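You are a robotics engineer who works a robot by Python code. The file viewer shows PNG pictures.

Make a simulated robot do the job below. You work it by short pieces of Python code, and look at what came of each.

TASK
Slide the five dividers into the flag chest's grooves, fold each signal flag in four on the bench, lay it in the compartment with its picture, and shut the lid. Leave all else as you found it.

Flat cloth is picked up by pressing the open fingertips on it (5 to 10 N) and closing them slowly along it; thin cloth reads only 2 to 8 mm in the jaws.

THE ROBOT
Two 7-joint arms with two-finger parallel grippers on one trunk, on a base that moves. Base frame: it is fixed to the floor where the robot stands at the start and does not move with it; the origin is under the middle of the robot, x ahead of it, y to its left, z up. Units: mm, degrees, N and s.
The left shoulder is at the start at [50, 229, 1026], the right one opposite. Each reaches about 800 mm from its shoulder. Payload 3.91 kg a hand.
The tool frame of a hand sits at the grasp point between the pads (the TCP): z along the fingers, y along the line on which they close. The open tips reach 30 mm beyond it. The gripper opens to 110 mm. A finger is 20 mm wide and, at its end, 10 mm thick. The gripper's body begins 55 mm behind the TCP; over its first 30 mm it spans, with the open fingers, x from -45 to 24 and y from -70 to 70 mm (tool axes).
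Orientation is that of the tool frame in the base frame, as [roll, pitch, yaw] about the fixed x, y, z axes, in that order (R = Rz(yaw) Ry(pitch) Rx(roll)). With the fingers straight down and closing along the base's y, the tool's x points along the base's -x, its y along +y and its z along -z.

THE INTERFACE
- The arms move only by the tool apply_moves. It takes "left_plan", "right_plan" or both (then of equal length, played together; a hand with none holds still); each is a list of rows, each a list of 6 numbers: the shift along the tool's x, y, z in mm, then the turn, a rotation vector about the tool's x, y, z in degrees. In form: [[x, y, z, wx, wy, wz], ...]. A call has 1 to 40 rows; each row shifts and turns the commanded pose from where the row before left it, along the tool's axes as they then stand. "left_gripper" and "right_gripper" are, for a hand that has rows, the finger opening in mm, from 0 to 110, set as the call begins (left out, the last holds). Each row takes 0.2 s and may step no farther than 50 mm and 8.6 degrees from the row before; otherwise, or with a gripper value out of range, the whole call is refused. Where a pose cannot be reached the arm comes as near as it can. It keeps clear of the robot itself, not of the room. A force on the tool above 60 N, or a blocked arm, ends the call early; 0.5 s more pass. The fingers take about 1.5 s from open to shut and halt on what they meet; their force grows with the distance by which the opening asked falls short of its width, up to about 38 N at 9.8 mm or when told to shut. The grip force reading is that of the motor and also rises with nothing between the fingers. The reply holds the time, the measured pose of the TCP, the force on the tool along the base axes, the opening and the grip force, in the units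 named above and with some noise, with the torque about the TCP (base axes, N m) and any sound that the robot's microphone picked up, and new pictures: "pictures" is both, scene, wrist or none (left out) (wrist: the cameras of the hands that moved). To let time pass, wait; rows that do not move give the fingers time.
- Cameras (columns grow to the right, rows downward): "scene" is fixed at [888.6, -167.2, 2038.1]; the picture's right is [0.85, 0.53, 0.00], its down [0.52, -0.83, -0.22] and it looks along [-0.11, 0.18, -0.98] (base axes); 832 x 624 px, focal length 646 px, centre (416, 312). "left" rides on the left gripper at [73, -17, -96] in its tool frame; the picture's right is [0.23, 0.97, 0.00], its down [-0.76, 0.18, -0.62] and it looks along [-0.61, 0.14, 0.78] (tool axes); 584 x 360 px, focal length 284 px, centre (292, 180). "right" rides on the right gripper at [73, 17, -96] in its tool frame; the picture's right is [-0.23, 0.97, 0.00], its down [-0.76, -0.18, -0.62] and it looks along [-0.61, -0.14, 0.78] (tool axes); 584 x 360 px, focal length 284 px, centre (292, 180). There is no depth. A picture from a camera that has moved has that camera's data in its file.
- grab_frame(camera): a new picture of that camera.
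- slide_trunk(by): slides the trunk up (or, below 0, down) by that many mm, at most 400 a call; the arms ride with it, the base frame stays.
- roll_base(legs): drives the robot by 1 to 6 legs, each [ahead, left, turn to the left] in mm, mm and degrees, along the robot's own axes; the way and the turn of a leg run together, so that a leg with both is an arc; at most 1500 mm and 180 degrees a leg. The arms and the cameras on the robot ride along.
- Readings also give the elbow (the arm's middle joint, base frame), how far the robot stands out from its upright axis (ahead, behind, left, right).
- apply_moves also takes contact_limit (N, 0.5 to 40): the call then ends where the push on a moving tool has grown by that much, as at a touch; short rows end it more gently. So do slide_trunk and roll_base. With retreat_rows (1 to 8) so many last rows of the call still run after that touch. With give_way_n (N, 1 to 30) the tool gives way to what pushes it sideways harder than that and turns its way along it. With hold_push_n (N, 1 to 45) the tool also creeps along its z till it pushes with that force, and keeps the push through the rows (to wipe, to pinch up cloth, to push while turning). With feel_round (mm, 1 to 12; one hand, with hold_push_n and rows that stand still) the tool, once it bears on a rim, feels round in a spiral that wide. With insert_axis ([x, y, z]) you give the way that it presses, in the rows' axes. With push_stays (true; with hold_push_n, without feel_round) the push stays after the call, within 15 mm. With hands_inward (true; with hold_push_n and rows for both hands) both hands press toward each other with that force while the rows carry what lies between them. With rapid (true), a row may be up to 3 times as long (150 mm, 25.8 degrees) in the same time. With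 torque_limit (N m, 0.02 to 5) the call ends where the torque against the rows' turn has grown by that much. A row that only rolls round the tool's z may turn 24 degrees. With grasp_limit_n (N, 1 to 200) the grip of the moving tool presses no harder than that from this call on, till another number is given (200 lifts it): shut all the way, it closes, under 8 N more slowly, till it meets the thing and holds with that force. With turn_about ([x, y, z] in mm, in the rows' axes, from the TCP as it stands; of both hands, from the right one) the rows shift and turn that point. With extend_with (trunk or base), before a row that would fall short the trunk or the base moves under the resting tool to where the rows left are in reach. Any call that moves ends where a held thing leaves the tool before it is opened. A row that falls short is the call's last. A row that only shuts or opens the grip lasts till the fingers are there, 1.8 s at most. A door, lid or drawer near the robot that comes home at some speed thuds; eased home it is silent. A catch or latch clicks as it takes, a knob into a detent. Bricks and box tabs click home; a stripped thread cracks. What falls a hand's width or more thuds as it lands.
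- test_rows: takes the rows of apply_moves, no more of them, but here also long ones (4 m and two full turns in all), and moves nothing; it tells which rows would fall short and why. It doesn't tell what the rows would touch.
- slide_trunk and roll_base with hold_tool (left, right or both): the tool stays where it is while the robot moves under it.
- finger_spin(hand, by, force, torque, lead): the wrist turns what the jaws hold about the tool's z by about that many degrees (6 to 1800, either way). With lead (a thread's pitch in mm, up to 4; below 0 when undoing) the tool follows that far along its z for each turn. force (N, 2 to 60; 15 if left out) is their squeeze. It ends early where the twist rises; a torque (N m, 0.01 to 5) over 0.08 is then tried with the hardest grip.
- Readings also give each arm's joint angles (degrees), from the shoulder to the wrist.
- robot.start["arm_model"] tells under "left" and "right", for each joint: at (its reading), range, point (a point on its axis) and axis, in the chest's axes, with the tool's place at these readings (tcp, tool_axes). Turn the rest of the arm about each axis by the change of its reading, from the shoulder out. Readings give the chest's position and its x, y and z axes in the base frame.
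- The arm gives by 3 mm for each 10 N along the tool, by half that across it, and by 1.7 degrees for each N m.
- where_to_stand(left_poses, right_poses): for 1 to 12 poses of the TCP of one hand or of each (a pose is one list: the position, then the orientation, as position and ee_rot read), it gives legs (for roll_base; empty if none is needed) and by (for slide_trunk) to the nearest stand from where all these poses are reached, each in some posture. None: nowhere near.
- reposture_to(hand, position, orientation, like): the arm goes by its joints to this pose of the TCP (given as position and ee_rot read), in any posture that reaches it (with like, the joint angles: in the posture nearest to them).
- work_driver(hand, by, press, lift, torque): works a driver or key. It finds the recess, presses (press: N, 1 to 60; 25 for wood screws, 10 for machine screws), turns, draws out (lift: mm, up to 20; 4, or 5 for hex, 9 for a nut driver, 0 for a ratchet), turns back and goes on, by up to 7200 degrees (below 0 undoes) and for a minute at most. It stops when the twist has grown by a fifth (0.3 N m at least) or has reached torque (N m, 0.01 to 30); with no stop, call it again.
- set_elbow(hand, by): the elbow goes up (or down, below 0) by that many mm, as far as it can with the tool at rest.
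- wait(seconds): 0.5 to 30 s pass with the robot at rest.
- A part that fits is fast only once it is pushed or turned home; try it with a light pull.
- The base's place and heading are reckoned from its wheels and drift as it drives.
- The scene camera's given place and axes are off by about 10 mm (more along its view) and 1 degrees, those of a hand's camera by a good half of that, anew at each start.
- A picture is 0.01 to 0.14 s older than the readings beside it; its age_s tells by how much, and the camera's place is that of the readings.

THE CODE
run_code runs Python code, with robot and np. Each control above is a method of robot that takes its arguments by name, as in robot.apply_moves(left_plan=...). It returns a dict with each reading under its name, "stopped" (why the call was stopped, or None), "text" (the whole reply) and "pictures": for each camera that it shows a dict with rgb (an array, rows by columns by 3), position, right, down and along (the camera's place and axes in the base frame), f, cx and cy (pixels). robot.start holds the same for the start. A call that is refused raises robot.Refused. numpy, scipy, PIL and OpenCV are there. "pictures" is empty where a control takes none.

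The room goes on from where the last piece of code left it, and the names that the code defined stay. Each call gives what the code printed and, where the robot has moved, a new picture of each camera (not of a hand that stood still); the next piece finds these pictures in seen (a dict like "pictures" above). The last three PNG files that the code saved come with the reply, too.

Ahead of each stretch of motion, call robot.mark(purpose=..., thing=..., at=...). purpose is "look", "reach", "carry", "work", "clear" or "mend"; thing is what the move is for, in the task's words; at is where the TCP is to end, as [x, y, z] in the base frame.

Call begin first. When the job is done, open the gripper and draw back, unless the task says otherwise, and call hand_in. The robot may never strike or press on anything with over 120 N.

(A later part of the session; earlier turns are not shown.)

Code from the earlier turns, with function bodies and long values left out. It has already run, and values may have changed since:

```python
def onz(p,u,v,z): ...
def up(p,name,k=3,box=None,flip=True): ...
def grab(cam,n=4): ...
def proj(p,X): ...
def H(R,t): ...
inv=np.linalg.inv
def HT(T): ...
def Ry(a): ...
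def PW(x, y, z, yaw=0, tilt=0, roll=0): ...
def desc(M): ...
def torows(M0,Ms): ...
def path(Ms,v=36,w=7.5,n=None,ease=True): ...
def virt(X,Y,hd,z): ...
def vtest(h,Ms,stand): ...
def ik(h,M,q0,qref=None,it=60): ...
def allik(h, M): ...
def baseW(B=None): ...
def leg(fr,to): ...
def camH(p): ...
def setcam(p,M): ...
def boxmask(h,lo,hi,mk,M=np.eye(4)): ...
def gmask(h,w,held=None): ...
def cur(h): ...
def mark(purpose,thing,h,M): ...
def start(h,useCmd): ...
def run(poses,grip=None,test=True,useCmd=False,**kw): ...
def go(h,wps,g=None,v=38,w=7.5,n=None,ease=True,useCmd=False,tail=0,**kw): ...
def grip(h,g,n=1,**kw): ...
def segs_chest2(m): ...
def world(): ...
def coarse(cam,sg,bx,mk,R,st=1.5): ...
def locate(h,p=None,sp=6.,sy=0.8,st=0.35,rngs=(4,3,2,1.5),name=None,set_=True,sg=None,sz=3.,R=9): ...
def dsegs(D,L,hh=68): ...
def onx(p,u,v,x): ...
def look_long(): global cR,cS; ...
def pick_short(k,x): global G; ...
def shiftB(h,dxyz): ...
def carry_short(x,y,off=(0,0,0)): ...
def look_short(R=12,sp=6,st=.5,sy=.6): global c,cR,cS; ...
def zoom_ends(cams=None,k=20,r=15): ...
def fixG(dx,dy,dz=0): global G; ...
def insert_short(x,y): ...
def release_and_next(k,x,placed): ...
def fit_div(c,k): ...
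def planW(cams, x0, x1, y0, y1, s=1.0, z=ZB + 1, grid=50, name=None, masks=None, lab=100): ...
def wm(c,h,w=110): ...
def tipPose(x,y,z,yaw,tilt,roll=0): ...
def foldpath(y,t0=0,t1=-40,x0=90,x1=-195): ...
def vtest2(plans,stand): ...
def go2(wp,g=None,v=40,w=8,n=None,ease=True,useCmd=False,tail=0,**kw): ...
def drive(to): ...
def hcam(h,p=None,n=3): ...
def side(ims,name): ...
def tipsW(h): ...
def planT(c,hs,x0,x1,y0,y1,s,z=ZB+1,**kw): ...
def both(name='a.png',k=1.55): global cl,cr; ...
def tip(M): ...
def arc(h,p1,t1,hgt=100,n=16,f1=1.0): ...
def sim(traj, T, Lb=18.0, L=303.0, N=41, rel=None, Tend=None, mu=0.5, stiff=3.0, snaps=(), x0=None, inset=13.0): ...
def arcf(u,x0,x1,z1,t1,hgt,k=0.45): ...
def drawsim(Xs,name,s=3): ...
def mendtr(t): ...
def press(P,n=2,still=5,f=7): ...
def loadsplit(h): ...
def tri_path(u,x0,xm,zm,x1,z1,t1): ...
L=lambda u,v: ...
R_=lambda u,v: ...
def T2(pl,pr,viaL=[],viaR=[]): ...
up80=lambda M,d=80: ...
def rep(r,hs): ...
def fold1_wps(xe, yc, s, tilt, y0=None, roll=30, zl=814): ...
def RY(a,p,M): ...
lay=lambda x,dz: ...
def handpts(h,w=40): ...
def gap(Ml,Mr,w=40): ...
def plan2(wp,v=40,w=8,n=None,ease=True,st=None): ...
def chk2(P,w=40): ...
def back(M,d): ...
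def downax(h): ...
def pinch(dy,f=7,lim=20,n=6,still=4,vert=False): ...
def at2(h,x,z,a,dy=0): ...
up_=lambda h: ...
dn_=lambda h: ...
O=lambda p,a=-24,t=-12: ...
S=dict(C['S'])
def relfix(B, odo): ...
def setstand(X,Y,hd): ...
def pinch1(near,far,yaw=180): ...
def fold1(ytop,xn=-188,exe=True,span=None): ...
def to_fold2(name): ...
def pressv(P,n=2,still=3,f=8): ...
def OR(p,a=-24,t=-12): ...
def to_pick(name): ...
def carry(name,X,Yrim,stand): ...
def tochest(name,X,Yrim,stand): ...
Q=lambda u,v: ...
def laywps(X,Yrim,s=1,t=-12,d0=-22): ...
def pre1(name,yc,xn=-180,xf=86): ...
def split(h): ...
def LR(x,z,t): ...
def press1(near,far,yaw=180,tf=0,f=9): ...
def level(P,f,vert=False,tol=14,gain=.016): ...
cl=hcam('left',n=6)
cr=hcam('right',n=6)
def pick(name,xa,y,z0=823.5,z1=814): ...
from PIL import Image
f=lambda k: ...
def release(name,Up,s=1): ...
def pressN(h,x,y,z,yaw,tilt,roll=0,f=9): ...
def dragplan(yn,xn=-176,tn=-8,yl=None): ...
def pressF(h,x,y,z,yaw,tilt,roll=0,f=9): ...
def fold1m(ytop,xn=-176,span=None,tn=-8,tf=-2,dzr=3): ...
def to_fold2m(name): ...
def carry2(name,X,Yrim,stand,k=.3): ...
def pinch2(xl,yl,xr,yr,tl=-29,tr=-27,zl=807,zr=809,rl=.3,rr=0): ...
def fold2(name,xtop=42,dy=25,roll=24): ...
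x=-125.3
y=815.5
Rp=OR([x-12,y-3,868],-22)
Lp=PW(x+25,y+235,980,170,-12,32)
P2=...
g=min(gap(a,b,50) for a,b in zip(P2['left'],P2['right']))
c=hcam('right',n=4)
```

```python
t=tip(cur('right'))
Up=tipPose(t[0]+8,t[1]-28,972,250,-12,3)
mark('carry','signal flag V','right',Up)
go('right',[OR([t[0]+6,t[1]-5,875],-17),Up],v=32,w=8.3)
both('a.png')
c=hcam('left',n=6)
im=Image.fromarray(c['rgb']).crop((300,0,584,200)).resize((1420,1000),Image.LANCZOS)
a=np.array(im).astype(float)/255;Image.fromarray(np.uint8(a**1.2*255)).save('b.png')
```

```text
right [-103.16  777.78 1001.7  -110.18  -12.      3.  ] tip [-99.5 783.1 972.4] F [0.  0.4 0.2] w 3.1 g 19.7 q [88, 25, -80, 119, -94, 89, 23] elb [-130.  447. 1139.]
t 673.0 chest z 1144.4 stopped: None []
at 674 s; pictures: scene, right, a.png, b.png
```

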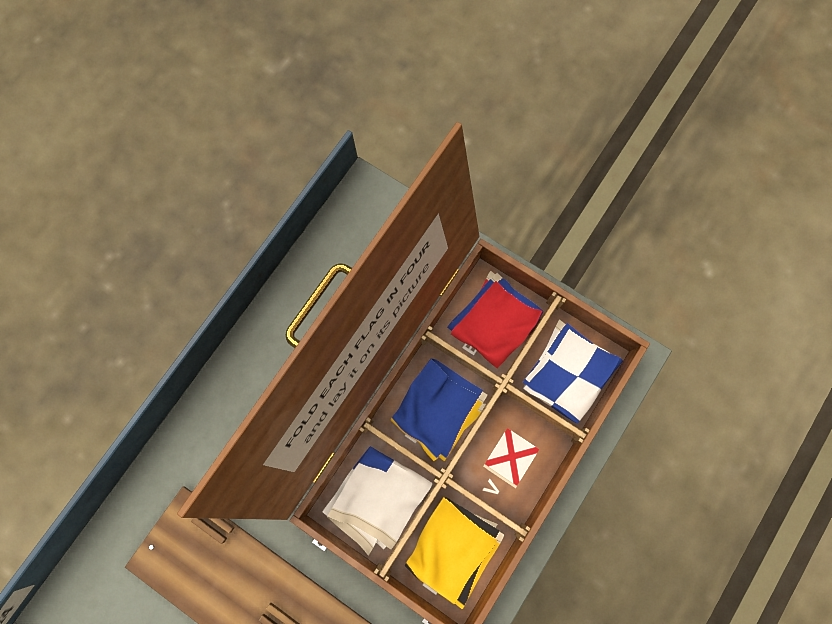

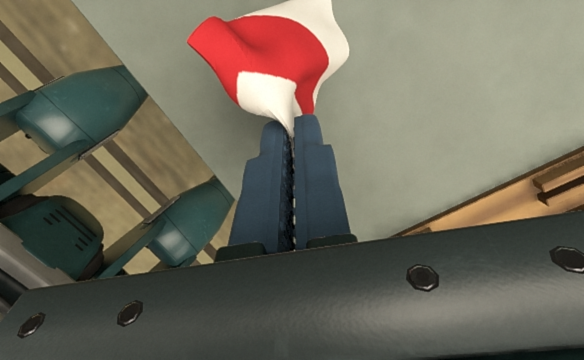

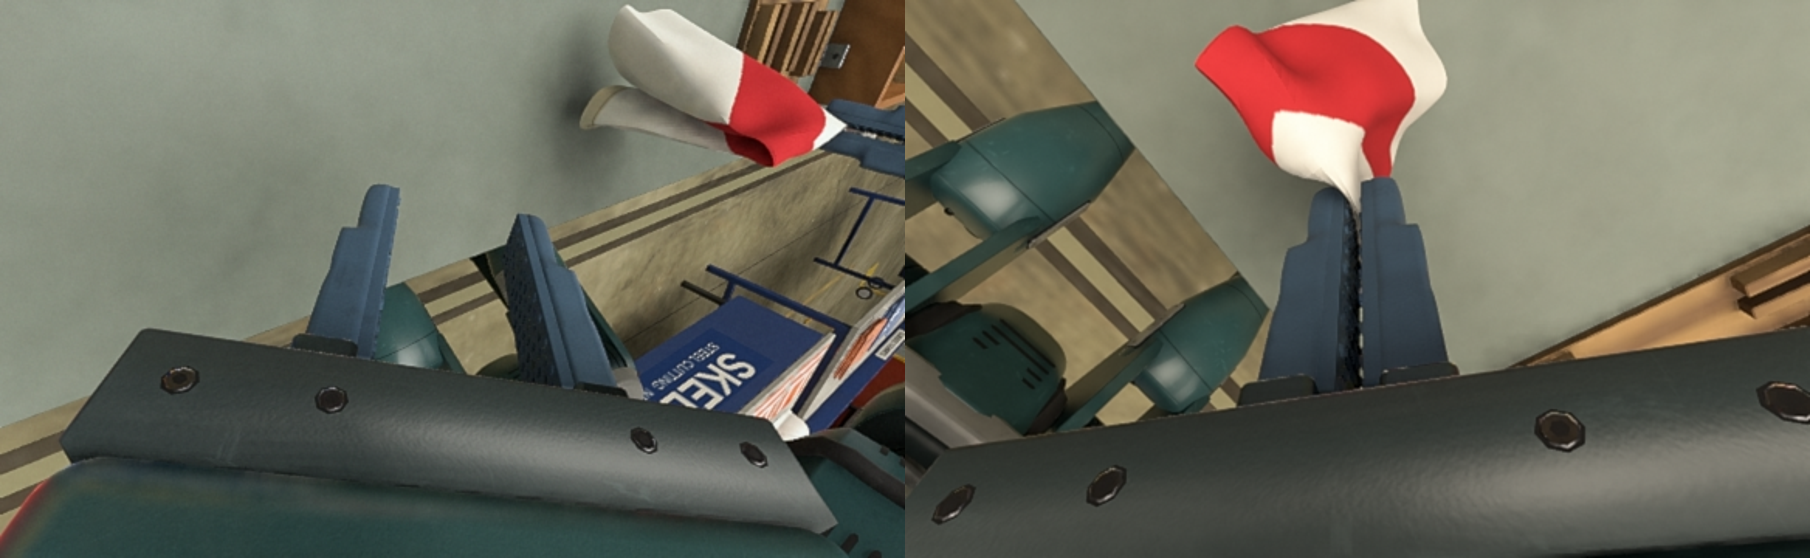

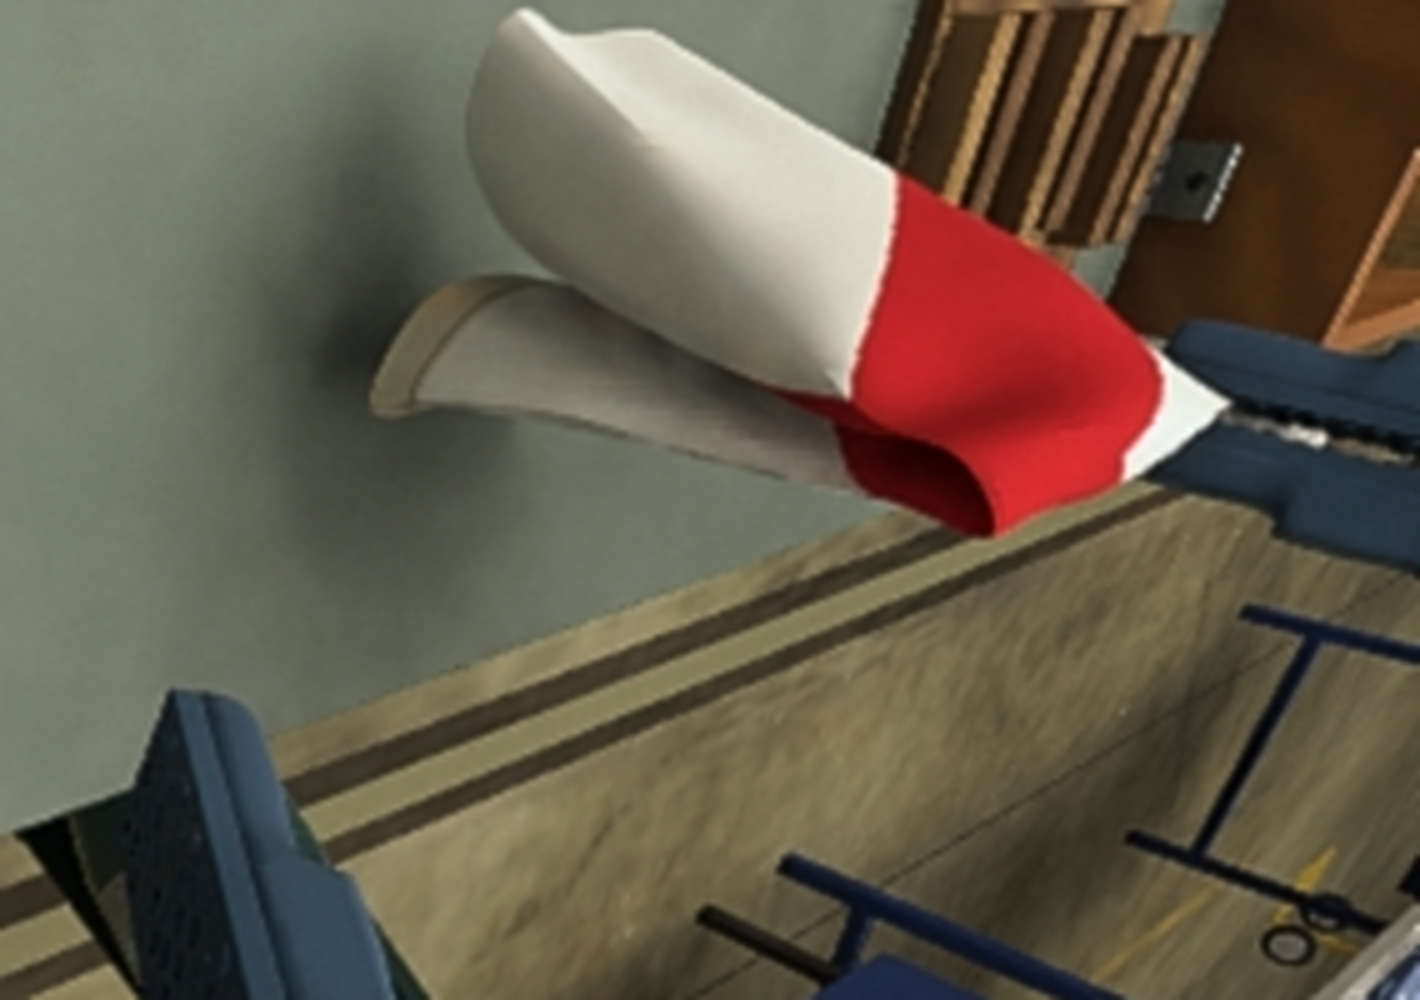

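```python
print(S['position'])
for u,v in [(351,268),(338,266),(290,333),(296,343),(460,124),(180,516),(480,236),(292,518)]:
    print((u,v),[onz(S,u,v,z).round(0) for z in (880,1190,1238)])
HG=np.array([185.,0,880])
def lidF(b):  # x: along lid from hinge, y: world Y, z: outer normal
    u=np.array([-np.cos(np.radians(b)),0,np.sin(np.radians(b))]);n=np.array([np.sin(np.radians(b)),0,np.cos(np.radians(b))]);return u,n
def sideP(b,r,al,ph=75,y=292,off=6):
    u,n=lidF(b);z=-np.sin(np.radians(ph))*np.array([0,1.,0])-np.cos(np.radians(ph))*u
    z=np.cos(np.radians(al))*z+np.sin(np.radians(al))*n
    yv=-(n-z*(n@z));yv/=np.linalg.norm(yv)
    return H(np.stack([np.cross(yv,z),yv,z],1),HG+r*u+off*n+[0,y,0])
print(desc(sideP(90,250,0,29)),tipPose(0,0,0,90,-29)[:3,:3].round(2),sideP(90,250,0,29)[:3,:3].round(2))
for stand in [(-465,225,0),(-450,225,0),(-450,260,0),(-450,180,0)]:
    T=HT(baseW())@inv(HT(stand));out=[]
    for r in (200,260,320):
      for al in (0,10,15,20,25,30,35):
        Ms=[T@PW(20,520,1060,120,-45,0),T@back(sideP(100,r,al),80),T@sideP(100,r,al)]+[T@sideP(b,r,al*k) for b,k in ((90,.6),(80,0),(60,0),(40,0))]
        tx=robot.test_rows(left_plan=torows(cur('left'),Ms))['text']
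        if 'every row is in reach' in tx: out.append((r,al));break
      else: out.append((r,tx[:150]))
    print(stand,out)
    for yaw in (270,180):
      o=[]
      for tl in (-20,0,20):
        Ms=[T@PW(-88,50,1000,180,-12),T@PW(-60,0,1200,225 if yaw==270 else 180,0),T@H(Ry(tl),[-30,0,1122])@PW(0,0,0,yaw,0),T@H(Ry(tl),[-110,0,1020])@PW(0,0,0,yaw,0),T@H(Ry(tl),[-135,0,935])@PW(0,0,0,yaw,0)]
        tx=robot.test_rows(right_plan=torows(cur('right'),Ms))['text'];o.append((tl,tx[:90]))
      print('  ',yaw,o)
```

```text
[  51.23   88.56 2035.04]
(351, 268) [array([ 354., -123.,  880.]), array([ 273.,  -66., 1190.]), array([ 260.,  -58., 1238.])]
(338, 266) [array([ 377., -113.,  880.]), array([ 289.,  -59., 1190.]), array([ 276.,  -50., 1238.])]
(290, 333) [array([376.,  41., 880.]), array([ 289.,   53., 1190.]), array([ 276.,   55., 1238.])]
(296, 343) [array([356.,  49., 880.]), array([ 274.,   60., 1190.]), array([ 262.,   62., 1238.])]
(460, 124) [array([ 345., -485.,  880.]), array([ 266., -331., 1190.]), array([ 254., -307., 1238.])]
(180, 516) [array([345., 407., 880.]), array([ 266.,  322., 1190.]), array([ 254.,  308., 1238.])]
(480, 236) [array([ 187., -310.,  880.]), array([ 150., -203., 1190.]), array([ 145., -186., 1238.])]
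(292, 518) [array([182., 301., 880.]), array([ 147.,  244., 1190.]), array([ 141.,  235., 1238.])]
[ 191.  292. 1130.   90.  -29.    0.] [[-0.   -1.   -0.  ]
 [-0.87  0.   -0.48]
 [ 0.48  0.   -0.87]] [[-0.   -1.    0.  ]
 [-0.87 -0.   -0.48]
 [ 0.48 -0.   -0.87]]
(-465, 225, 0) [(200, 15), (260, 15), (320, 25)]
   270 [(-20, 'right hand would fall short: row 5 (row 5: joint 4 at its end (1 is at the shoulder); shor'), (0, 'every row is in reach'), (20, 'every row is in reach')]
   180 [(-20, 'right hand would fall short: row 5 (row 5: joint 4 at its end (1 is at the shoulder); shor'), (0, 'every row is in reach'), (20, 'every row is in reach')]
(-450, 225, 0) [(200, 10), (260, 10), (320, 20)]
   270 [(-20, 'right hand would fall short: row 5 (row 5: joint 4 at its end (1 is at the shoulder); shor'), (0, 'every row is in reach'), (20, 'every row is in reach')]
   180 [(-20, 'right hand would fall short: row 5 (row 5: joint 4 at its end (1 is at the shoulder); shor'), (0, 'every row is in reach'), (20, 'every row is in reach')]
(-450, 260, 0) [(200, 10), (260, 10), (320, 20)]
   270 [(-20, 'right hand would fall short: row 5 (row 5: joint 4 at its end (1 is at the shoulder); shor'), (0, 'every row is in reach'), (20, 'every row is in reach')]
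   180 [(-20, 'right hand would fall short: row 5 (row 5: joint 4 at its end (1 is at the shoulder); shor'), (0, 'every row is in reach'), (20, 'every row is in reach')]
(-450, 180, 0) [(200, 10), (260, 15), (320, 20)]
   270 [(-20, 'right hand would fall short: row 5 (row 5: joint 4 at its end (1 is at the shoulder); shor'), (0, 'every row is in reach'), (20, 'every row is in reach')]
   180 [(-20, 'right hand would fall short: row 5 (row 5: joint 4 at its end (1 is at the shoulder); shor'), (0, 'every row is in reach'), (20, 'every row is in reach')]
at 675 s; pictures: scene
```

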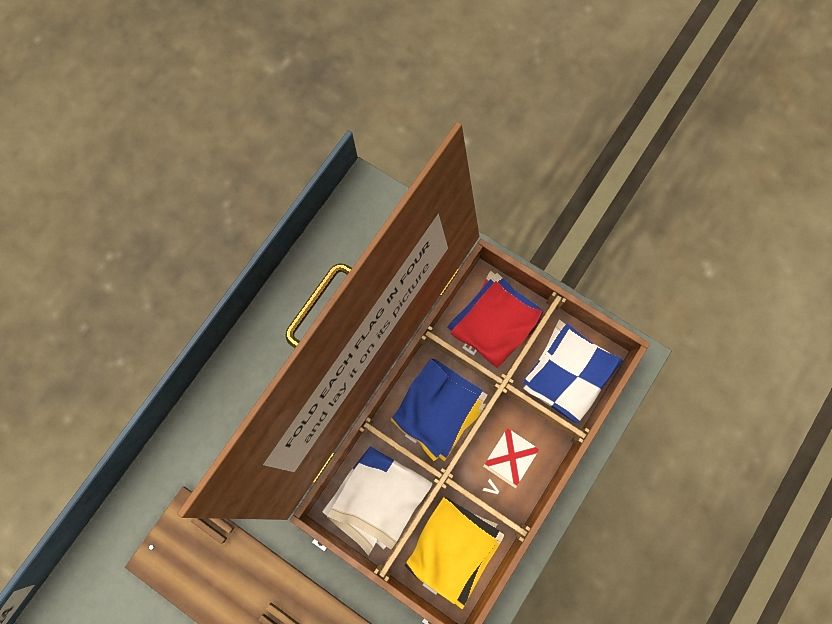

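```python
carry2('signal flag V',-86,-117,(-458,225))
tochest('signal flag V',-88,-131,(-463,238,0))
locate('right',R=26,name='b.png');print(baseW())
S['rgb']=grab('scene',3)['rgb']
uv=proj(S,tip(cur('right')));up(S,'a.png',k=7,box=(int(uv[0])-80,int(uv[1])-80,int(uv[0])+80,int(uv[1])+80),flip=False);print(uv,tip(cur('right')))
```

```text
right [-101.69  421.7  1065.1   179.22  -11.7    -0.  ] tip [ -95.6  421.6 1035.7] F [-0.2 -0.   0.3] w 3.1 g 19.3 q [90, 84, -68, 122, -86, 99, 38] elb [-372.  257. 1152.]
t 677.4 chest z 1144.8 stopped: None []
leg [   5.  -559.7    0.7] -> [-459.41  230.17   -0.08] stopped None []
[ -94.37 -133.87 1064.6   179.82  -11.7     0.  ] 3.1
locate right: n=298 med=0.37 in=0.61 delta [ 8.4  -0.5  -2.78  0.53  0.18  1.09] sd [0.58 0.54 0.3  0.08 0.13 0.05] pose [ -85.97 -134.37 1061.82 -179.21  -11.52   -0.55]
[-461.28  232.55    1.01]
[572.22 382.32] [ -79.98 -134.   1032.43]
at 683 s; pictures: scene, right, left, b.png, a.png
```

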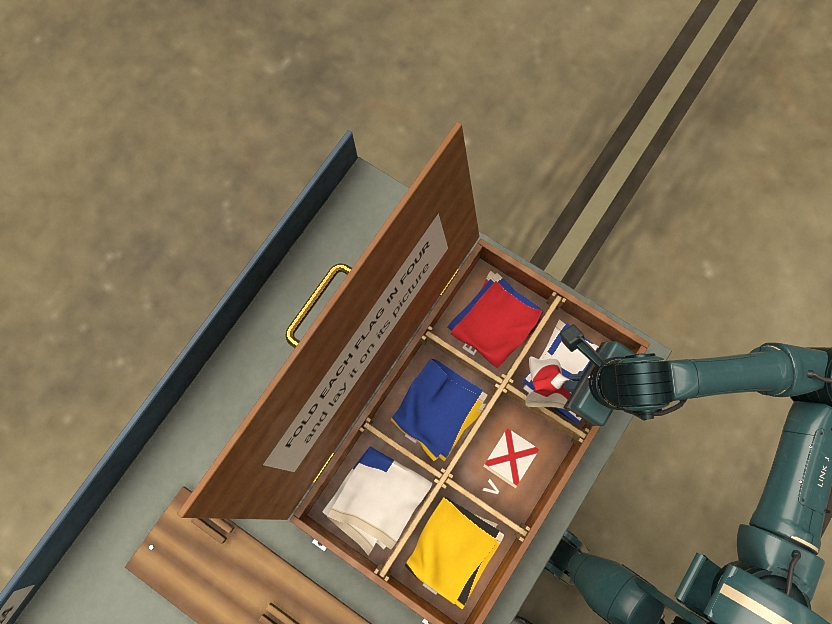

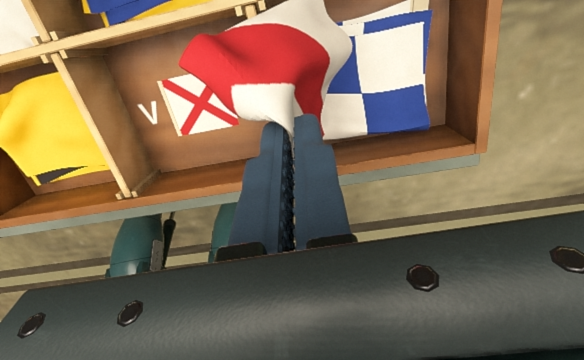

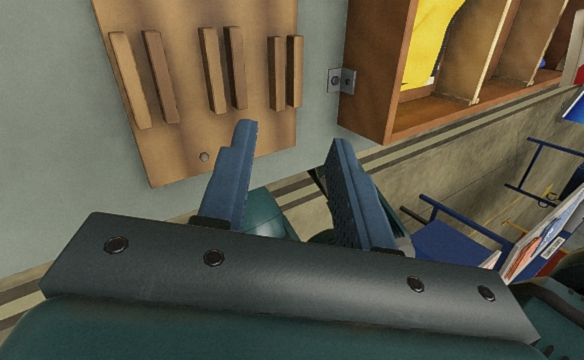

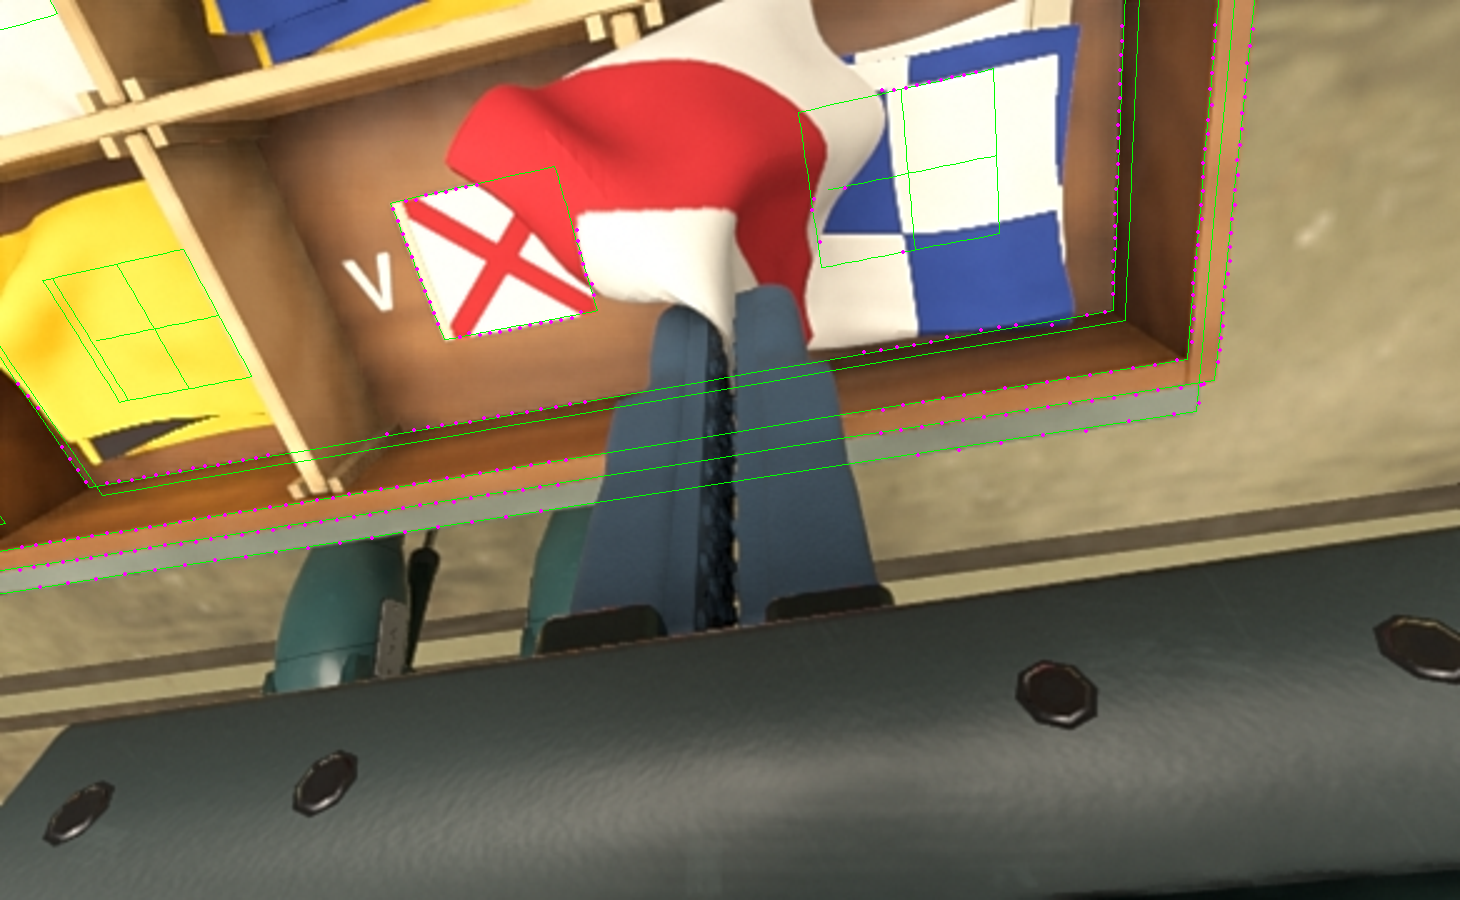

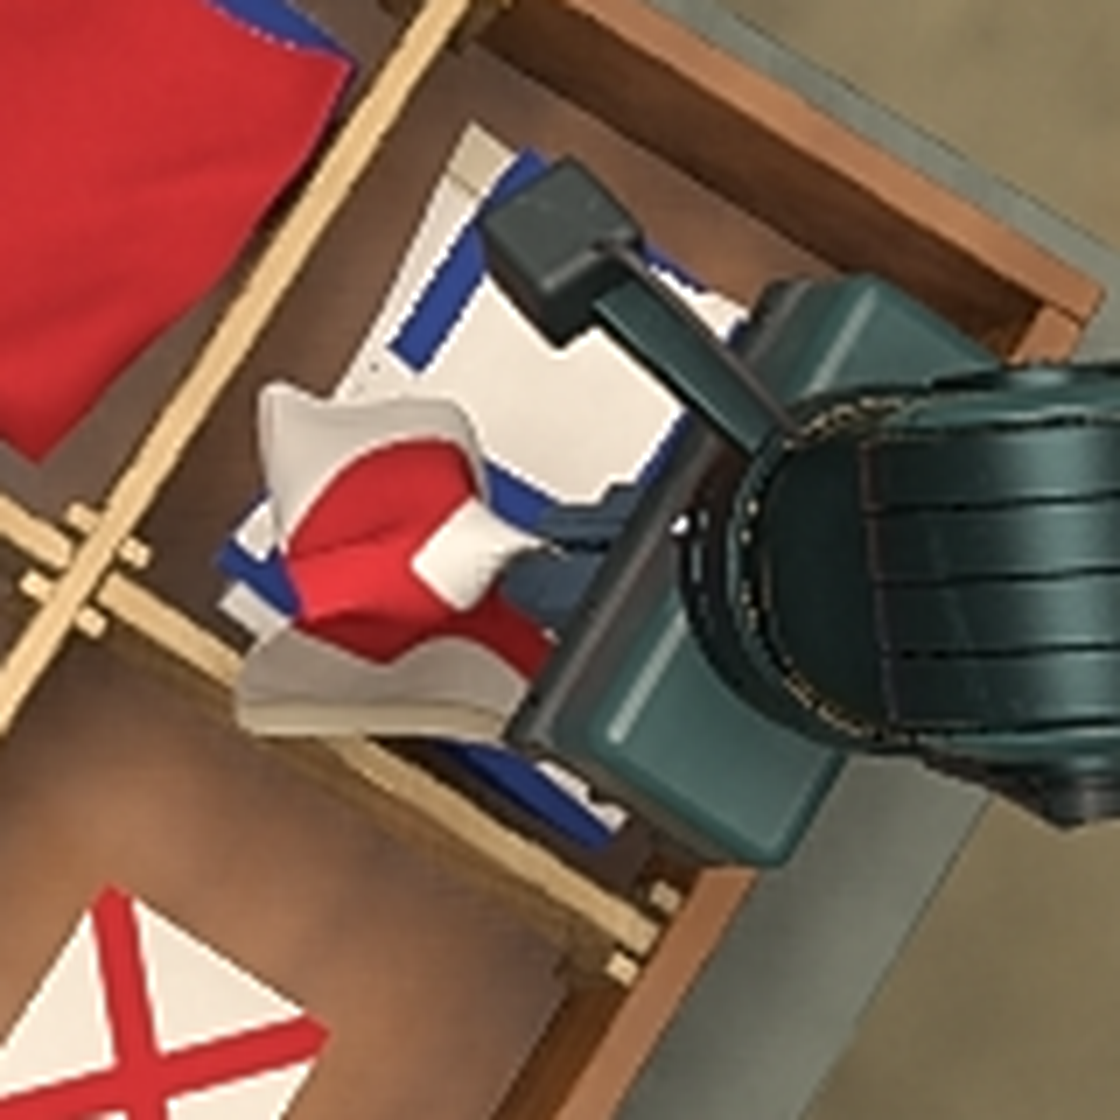

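```python
W_=laywps(-86,-97)
W_=[tipPose(-84,-157,1026,180,-12),tipPose(-86,-160,1010,180,-12),tipPose(-86,-136,993,180,-12)]+W_[1:]
W_[-1]=tipPose(-86,56,830,180,-12,12)
mark('carry','signal flag V','right',W_[-1])
go('right',W_,v=24)
S['rgb']=grab('scene',3)['rgb'];up(S,'a.png',k=6,box=(420,370,610,550),flip=False)
c=hcam('right',n=5)
planW([c],-190,10,-110,110,6,z=813,grid=20,lab=20,name='b.png');
```

```text
right [-92.54  62.87 858.87 179.89 -12.21  11.55] tip [-86.3  56.9 830.1] F [-0.1 -0.1  1.3] w 3.1 g 19.6 q [70, 44, -90, 126, -124, 98, 85] elb [-179. -195. 1059.]
t 687.0 chest z 1145.1 stopped: None []
at 687 s; pictures: scene, right, a.png, b.png
```

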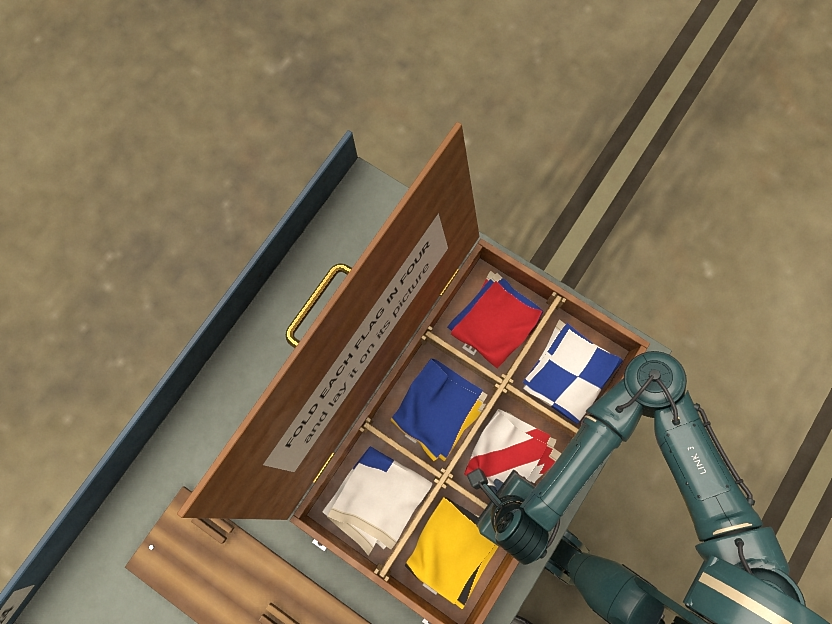

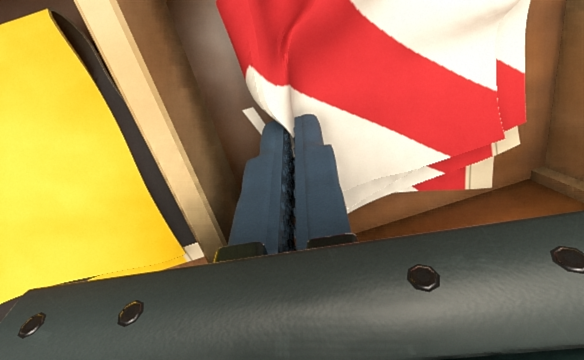

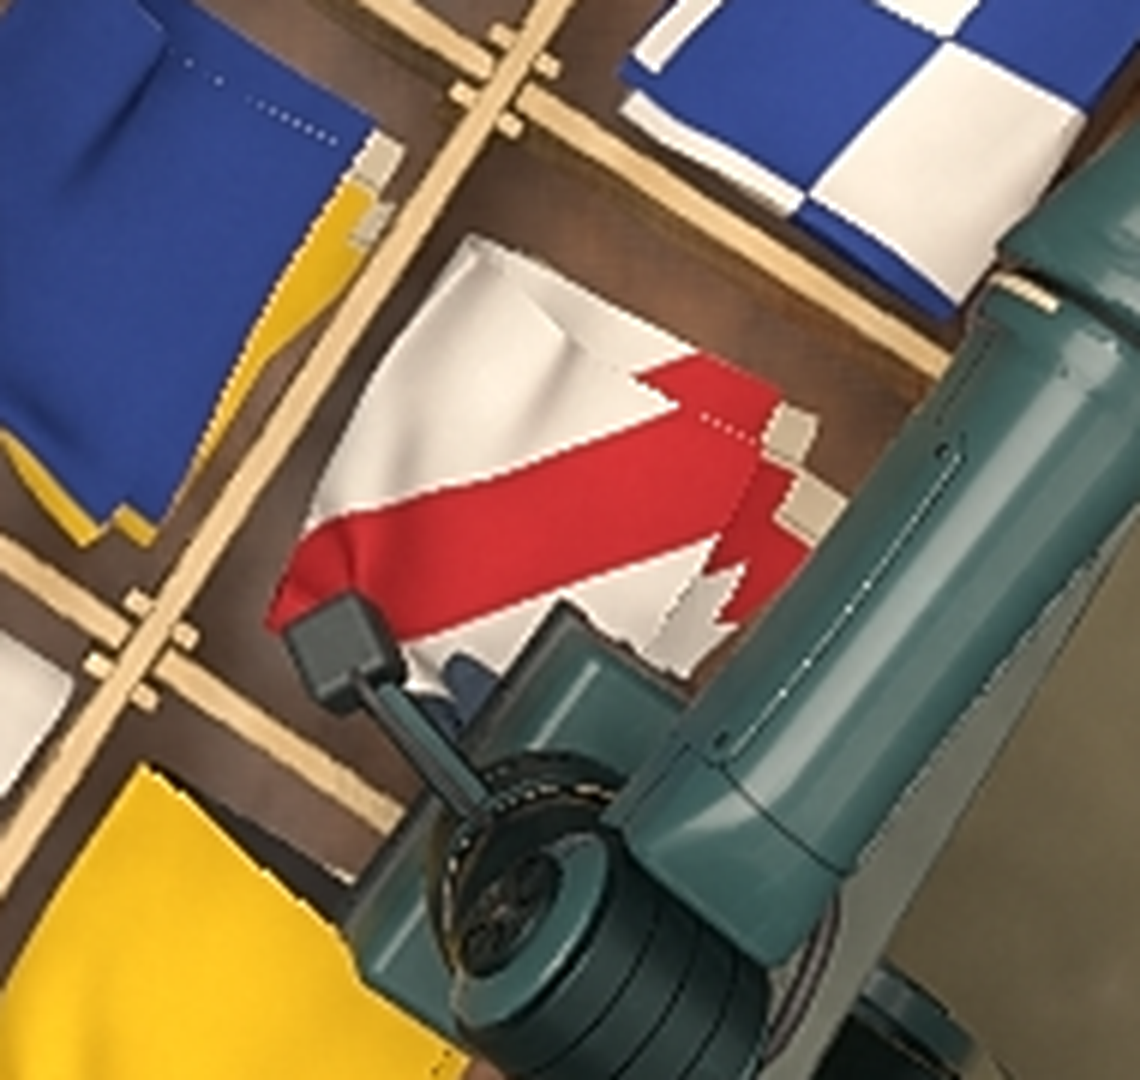

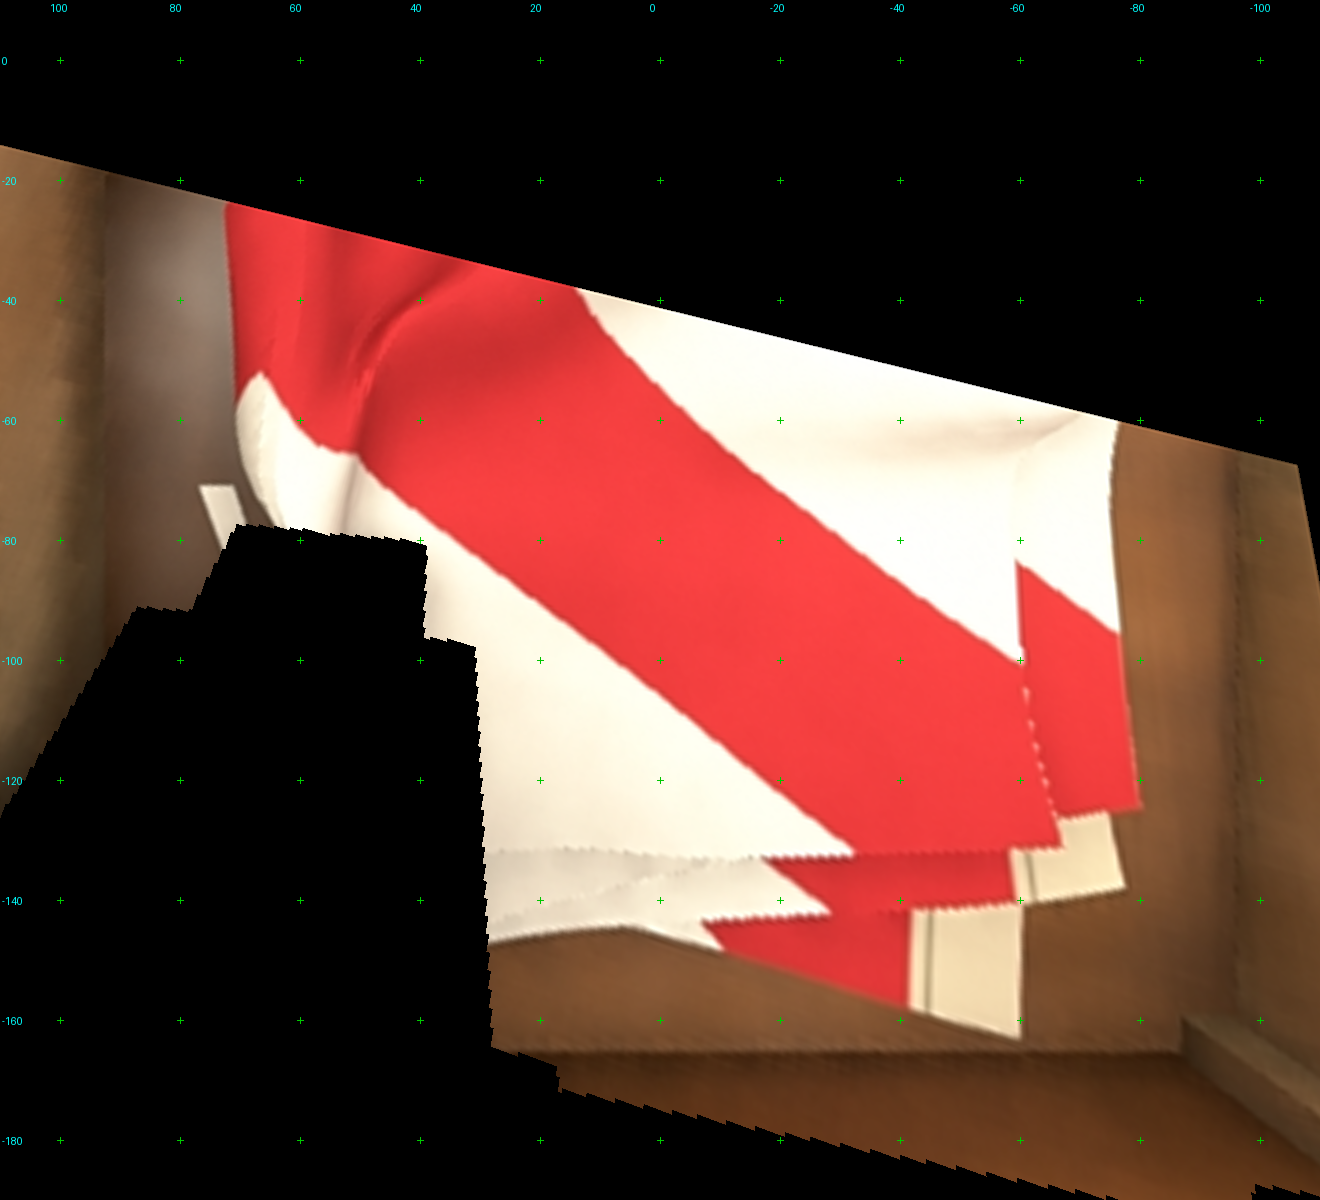

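```python
t=tip(cur('right'))
Pv=tipPose(-104,-53,815.5,180,-3,-1.6)
mark('clear','signal flag V','right',tipPose(-100,-30,866,180,-5,1))
Ms=[tipPose(t[0],t[1],t[2]+d,180,-12,11) for d in (1,5,14)]+path([tipPose(t[0],t[1],t[2]+14,180,-12,11),tipPose(-90,38,868,180,-10,7),tipPose(-98,-14,874,180,-6,2),tipPose(-103,-49,850,180,-3,-1),H(np.eye(3),[0,0,12])@Pv],v=32)
run({'right':Ms},{'right':22})
c=hcam('right',n=5)
planW([c],-190,10,-110,110,6,z=813,grid=20,lab=20,name='b.png');
```

```text
right [-105.02  -54.18  858.22  179.88   -2.71   -1.03] tip [-103.6  -53.6  828.3] F [-0.3  0.1  0.6] w 22.1 g 0.0 q [66, 73, -84, 126, -108, 79, 56] elb [-299. -289. 1100.]
t 689.5 chest z 1145.4 stopped: None []
at 689 s; pictures: scene, right, b.png
```

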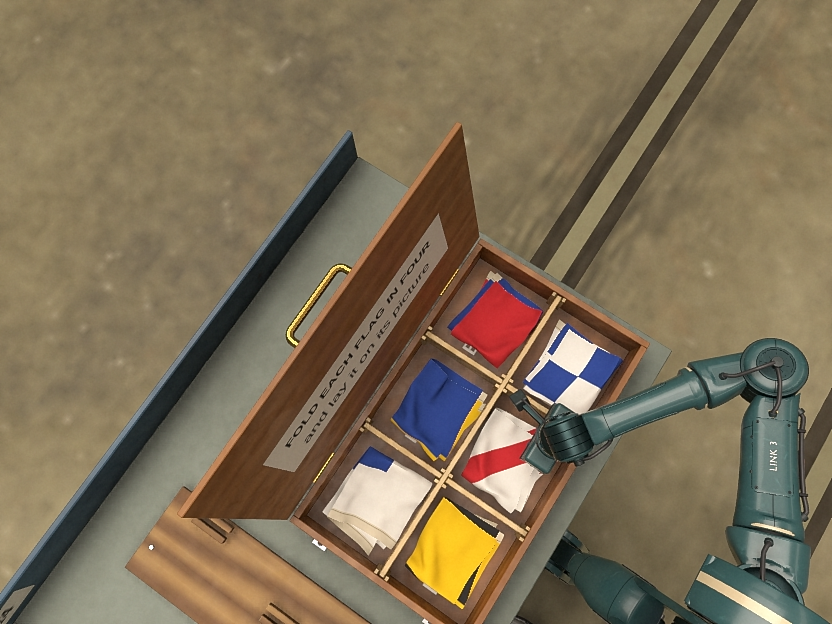

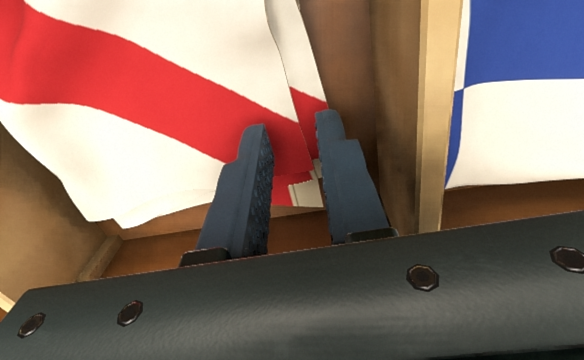

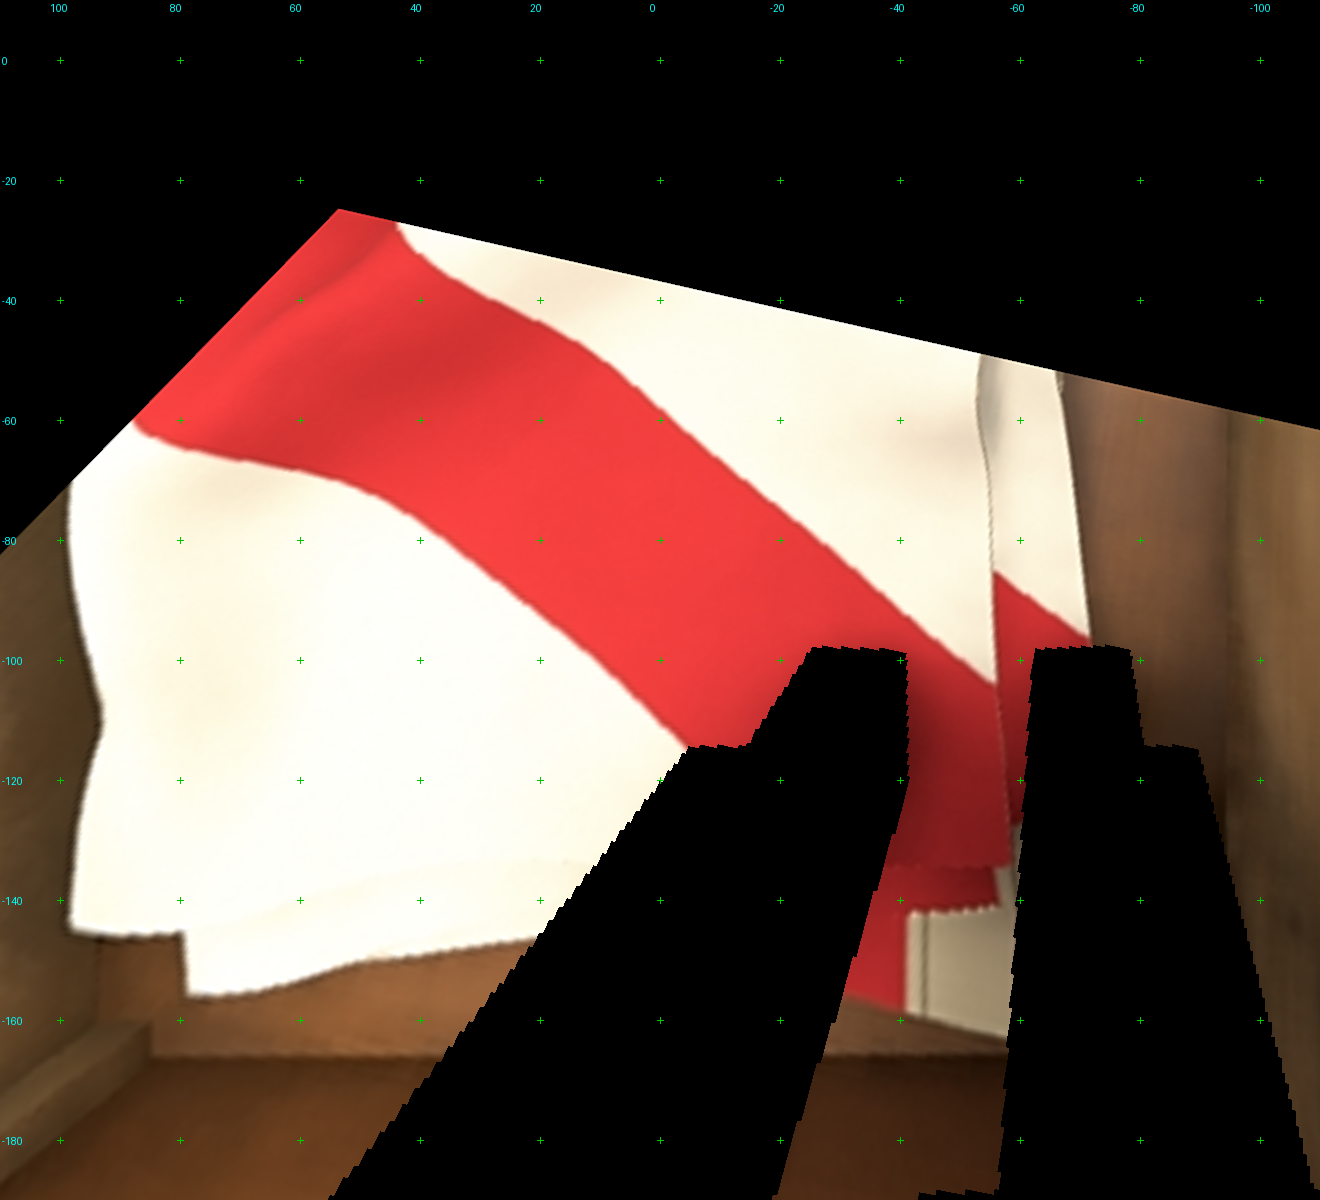

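```python
P={'right':tipPose(-104,-49.5,816,180,-3,-4.5)}
mark('mend','signal flag V','right',tipPose(-126,-49.5,816,180,-3,-4.5))
pressv(P,n=3,f=5,still=3)
print('split',split('right'))
M=cur('right')
run({'right':[H(np.eye(3),[-22*k/7,0,-1.2])@M for k in range(1,8)]},hold_push_n=5,insert_axis=downax('right'))
M=cur('right');T=tipPose(-92,20,905,180,-6,0)
mark('clear','signal flag V','right',T)
go('right',[H(np.eye(3),[0,0,14])@M,H(np.eye(3),[10,14,66])@M,T],v=34)
c=hcam('right',n=5);S['rgb']=grab('scene',3)['rgb']
planW([c],-190,10,-110,110,5,z=813,grid=20,lab=20,name='b.png')
planW([S],-180,180,-110,310,3.4,z=813,grid=20,lab=20,name='a.png');
```

```text
right [-105.7   -52.39  847.64 -179.83   -3.22   -4.43] tip [-104.   -50.1  817.8] F [ 0.4 -0.6  3.4] w 22.1 g 0.3 q [64, 74, -84, 125, -107, 74, 53] elb [-307. -292. 1098.]
t 691.0 chest z 1145.3 stopped: None []
split 16.576846256587935
right [-127.1   -51.93  847.21 -179.83   -3.52   -4.53] tip [-125.3  -49.6  817.4] F [ 1.2 -0.2  5.6] w 22.1 g 0.1 q [63, 77, -84, 130, -109, 73, 55] elb [-321. -297. 1102.]
t 692.8 chest z 1145.4 stopped: None []
right [ -95.06   19.74  932.68 -179.95   -5.62   -0.24] tip [-92.1  19.9 902.8] F [ 0.  -0.   0.2] w 22.1 g 0.0 q [74, 60, -77, 130, -102, 93, 70] elb [-235. -255. 1098.]
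t 694.4 chest z 1145.4 stopped: None []
at 694 s; pictures: scene, right, b.png, a.png
```

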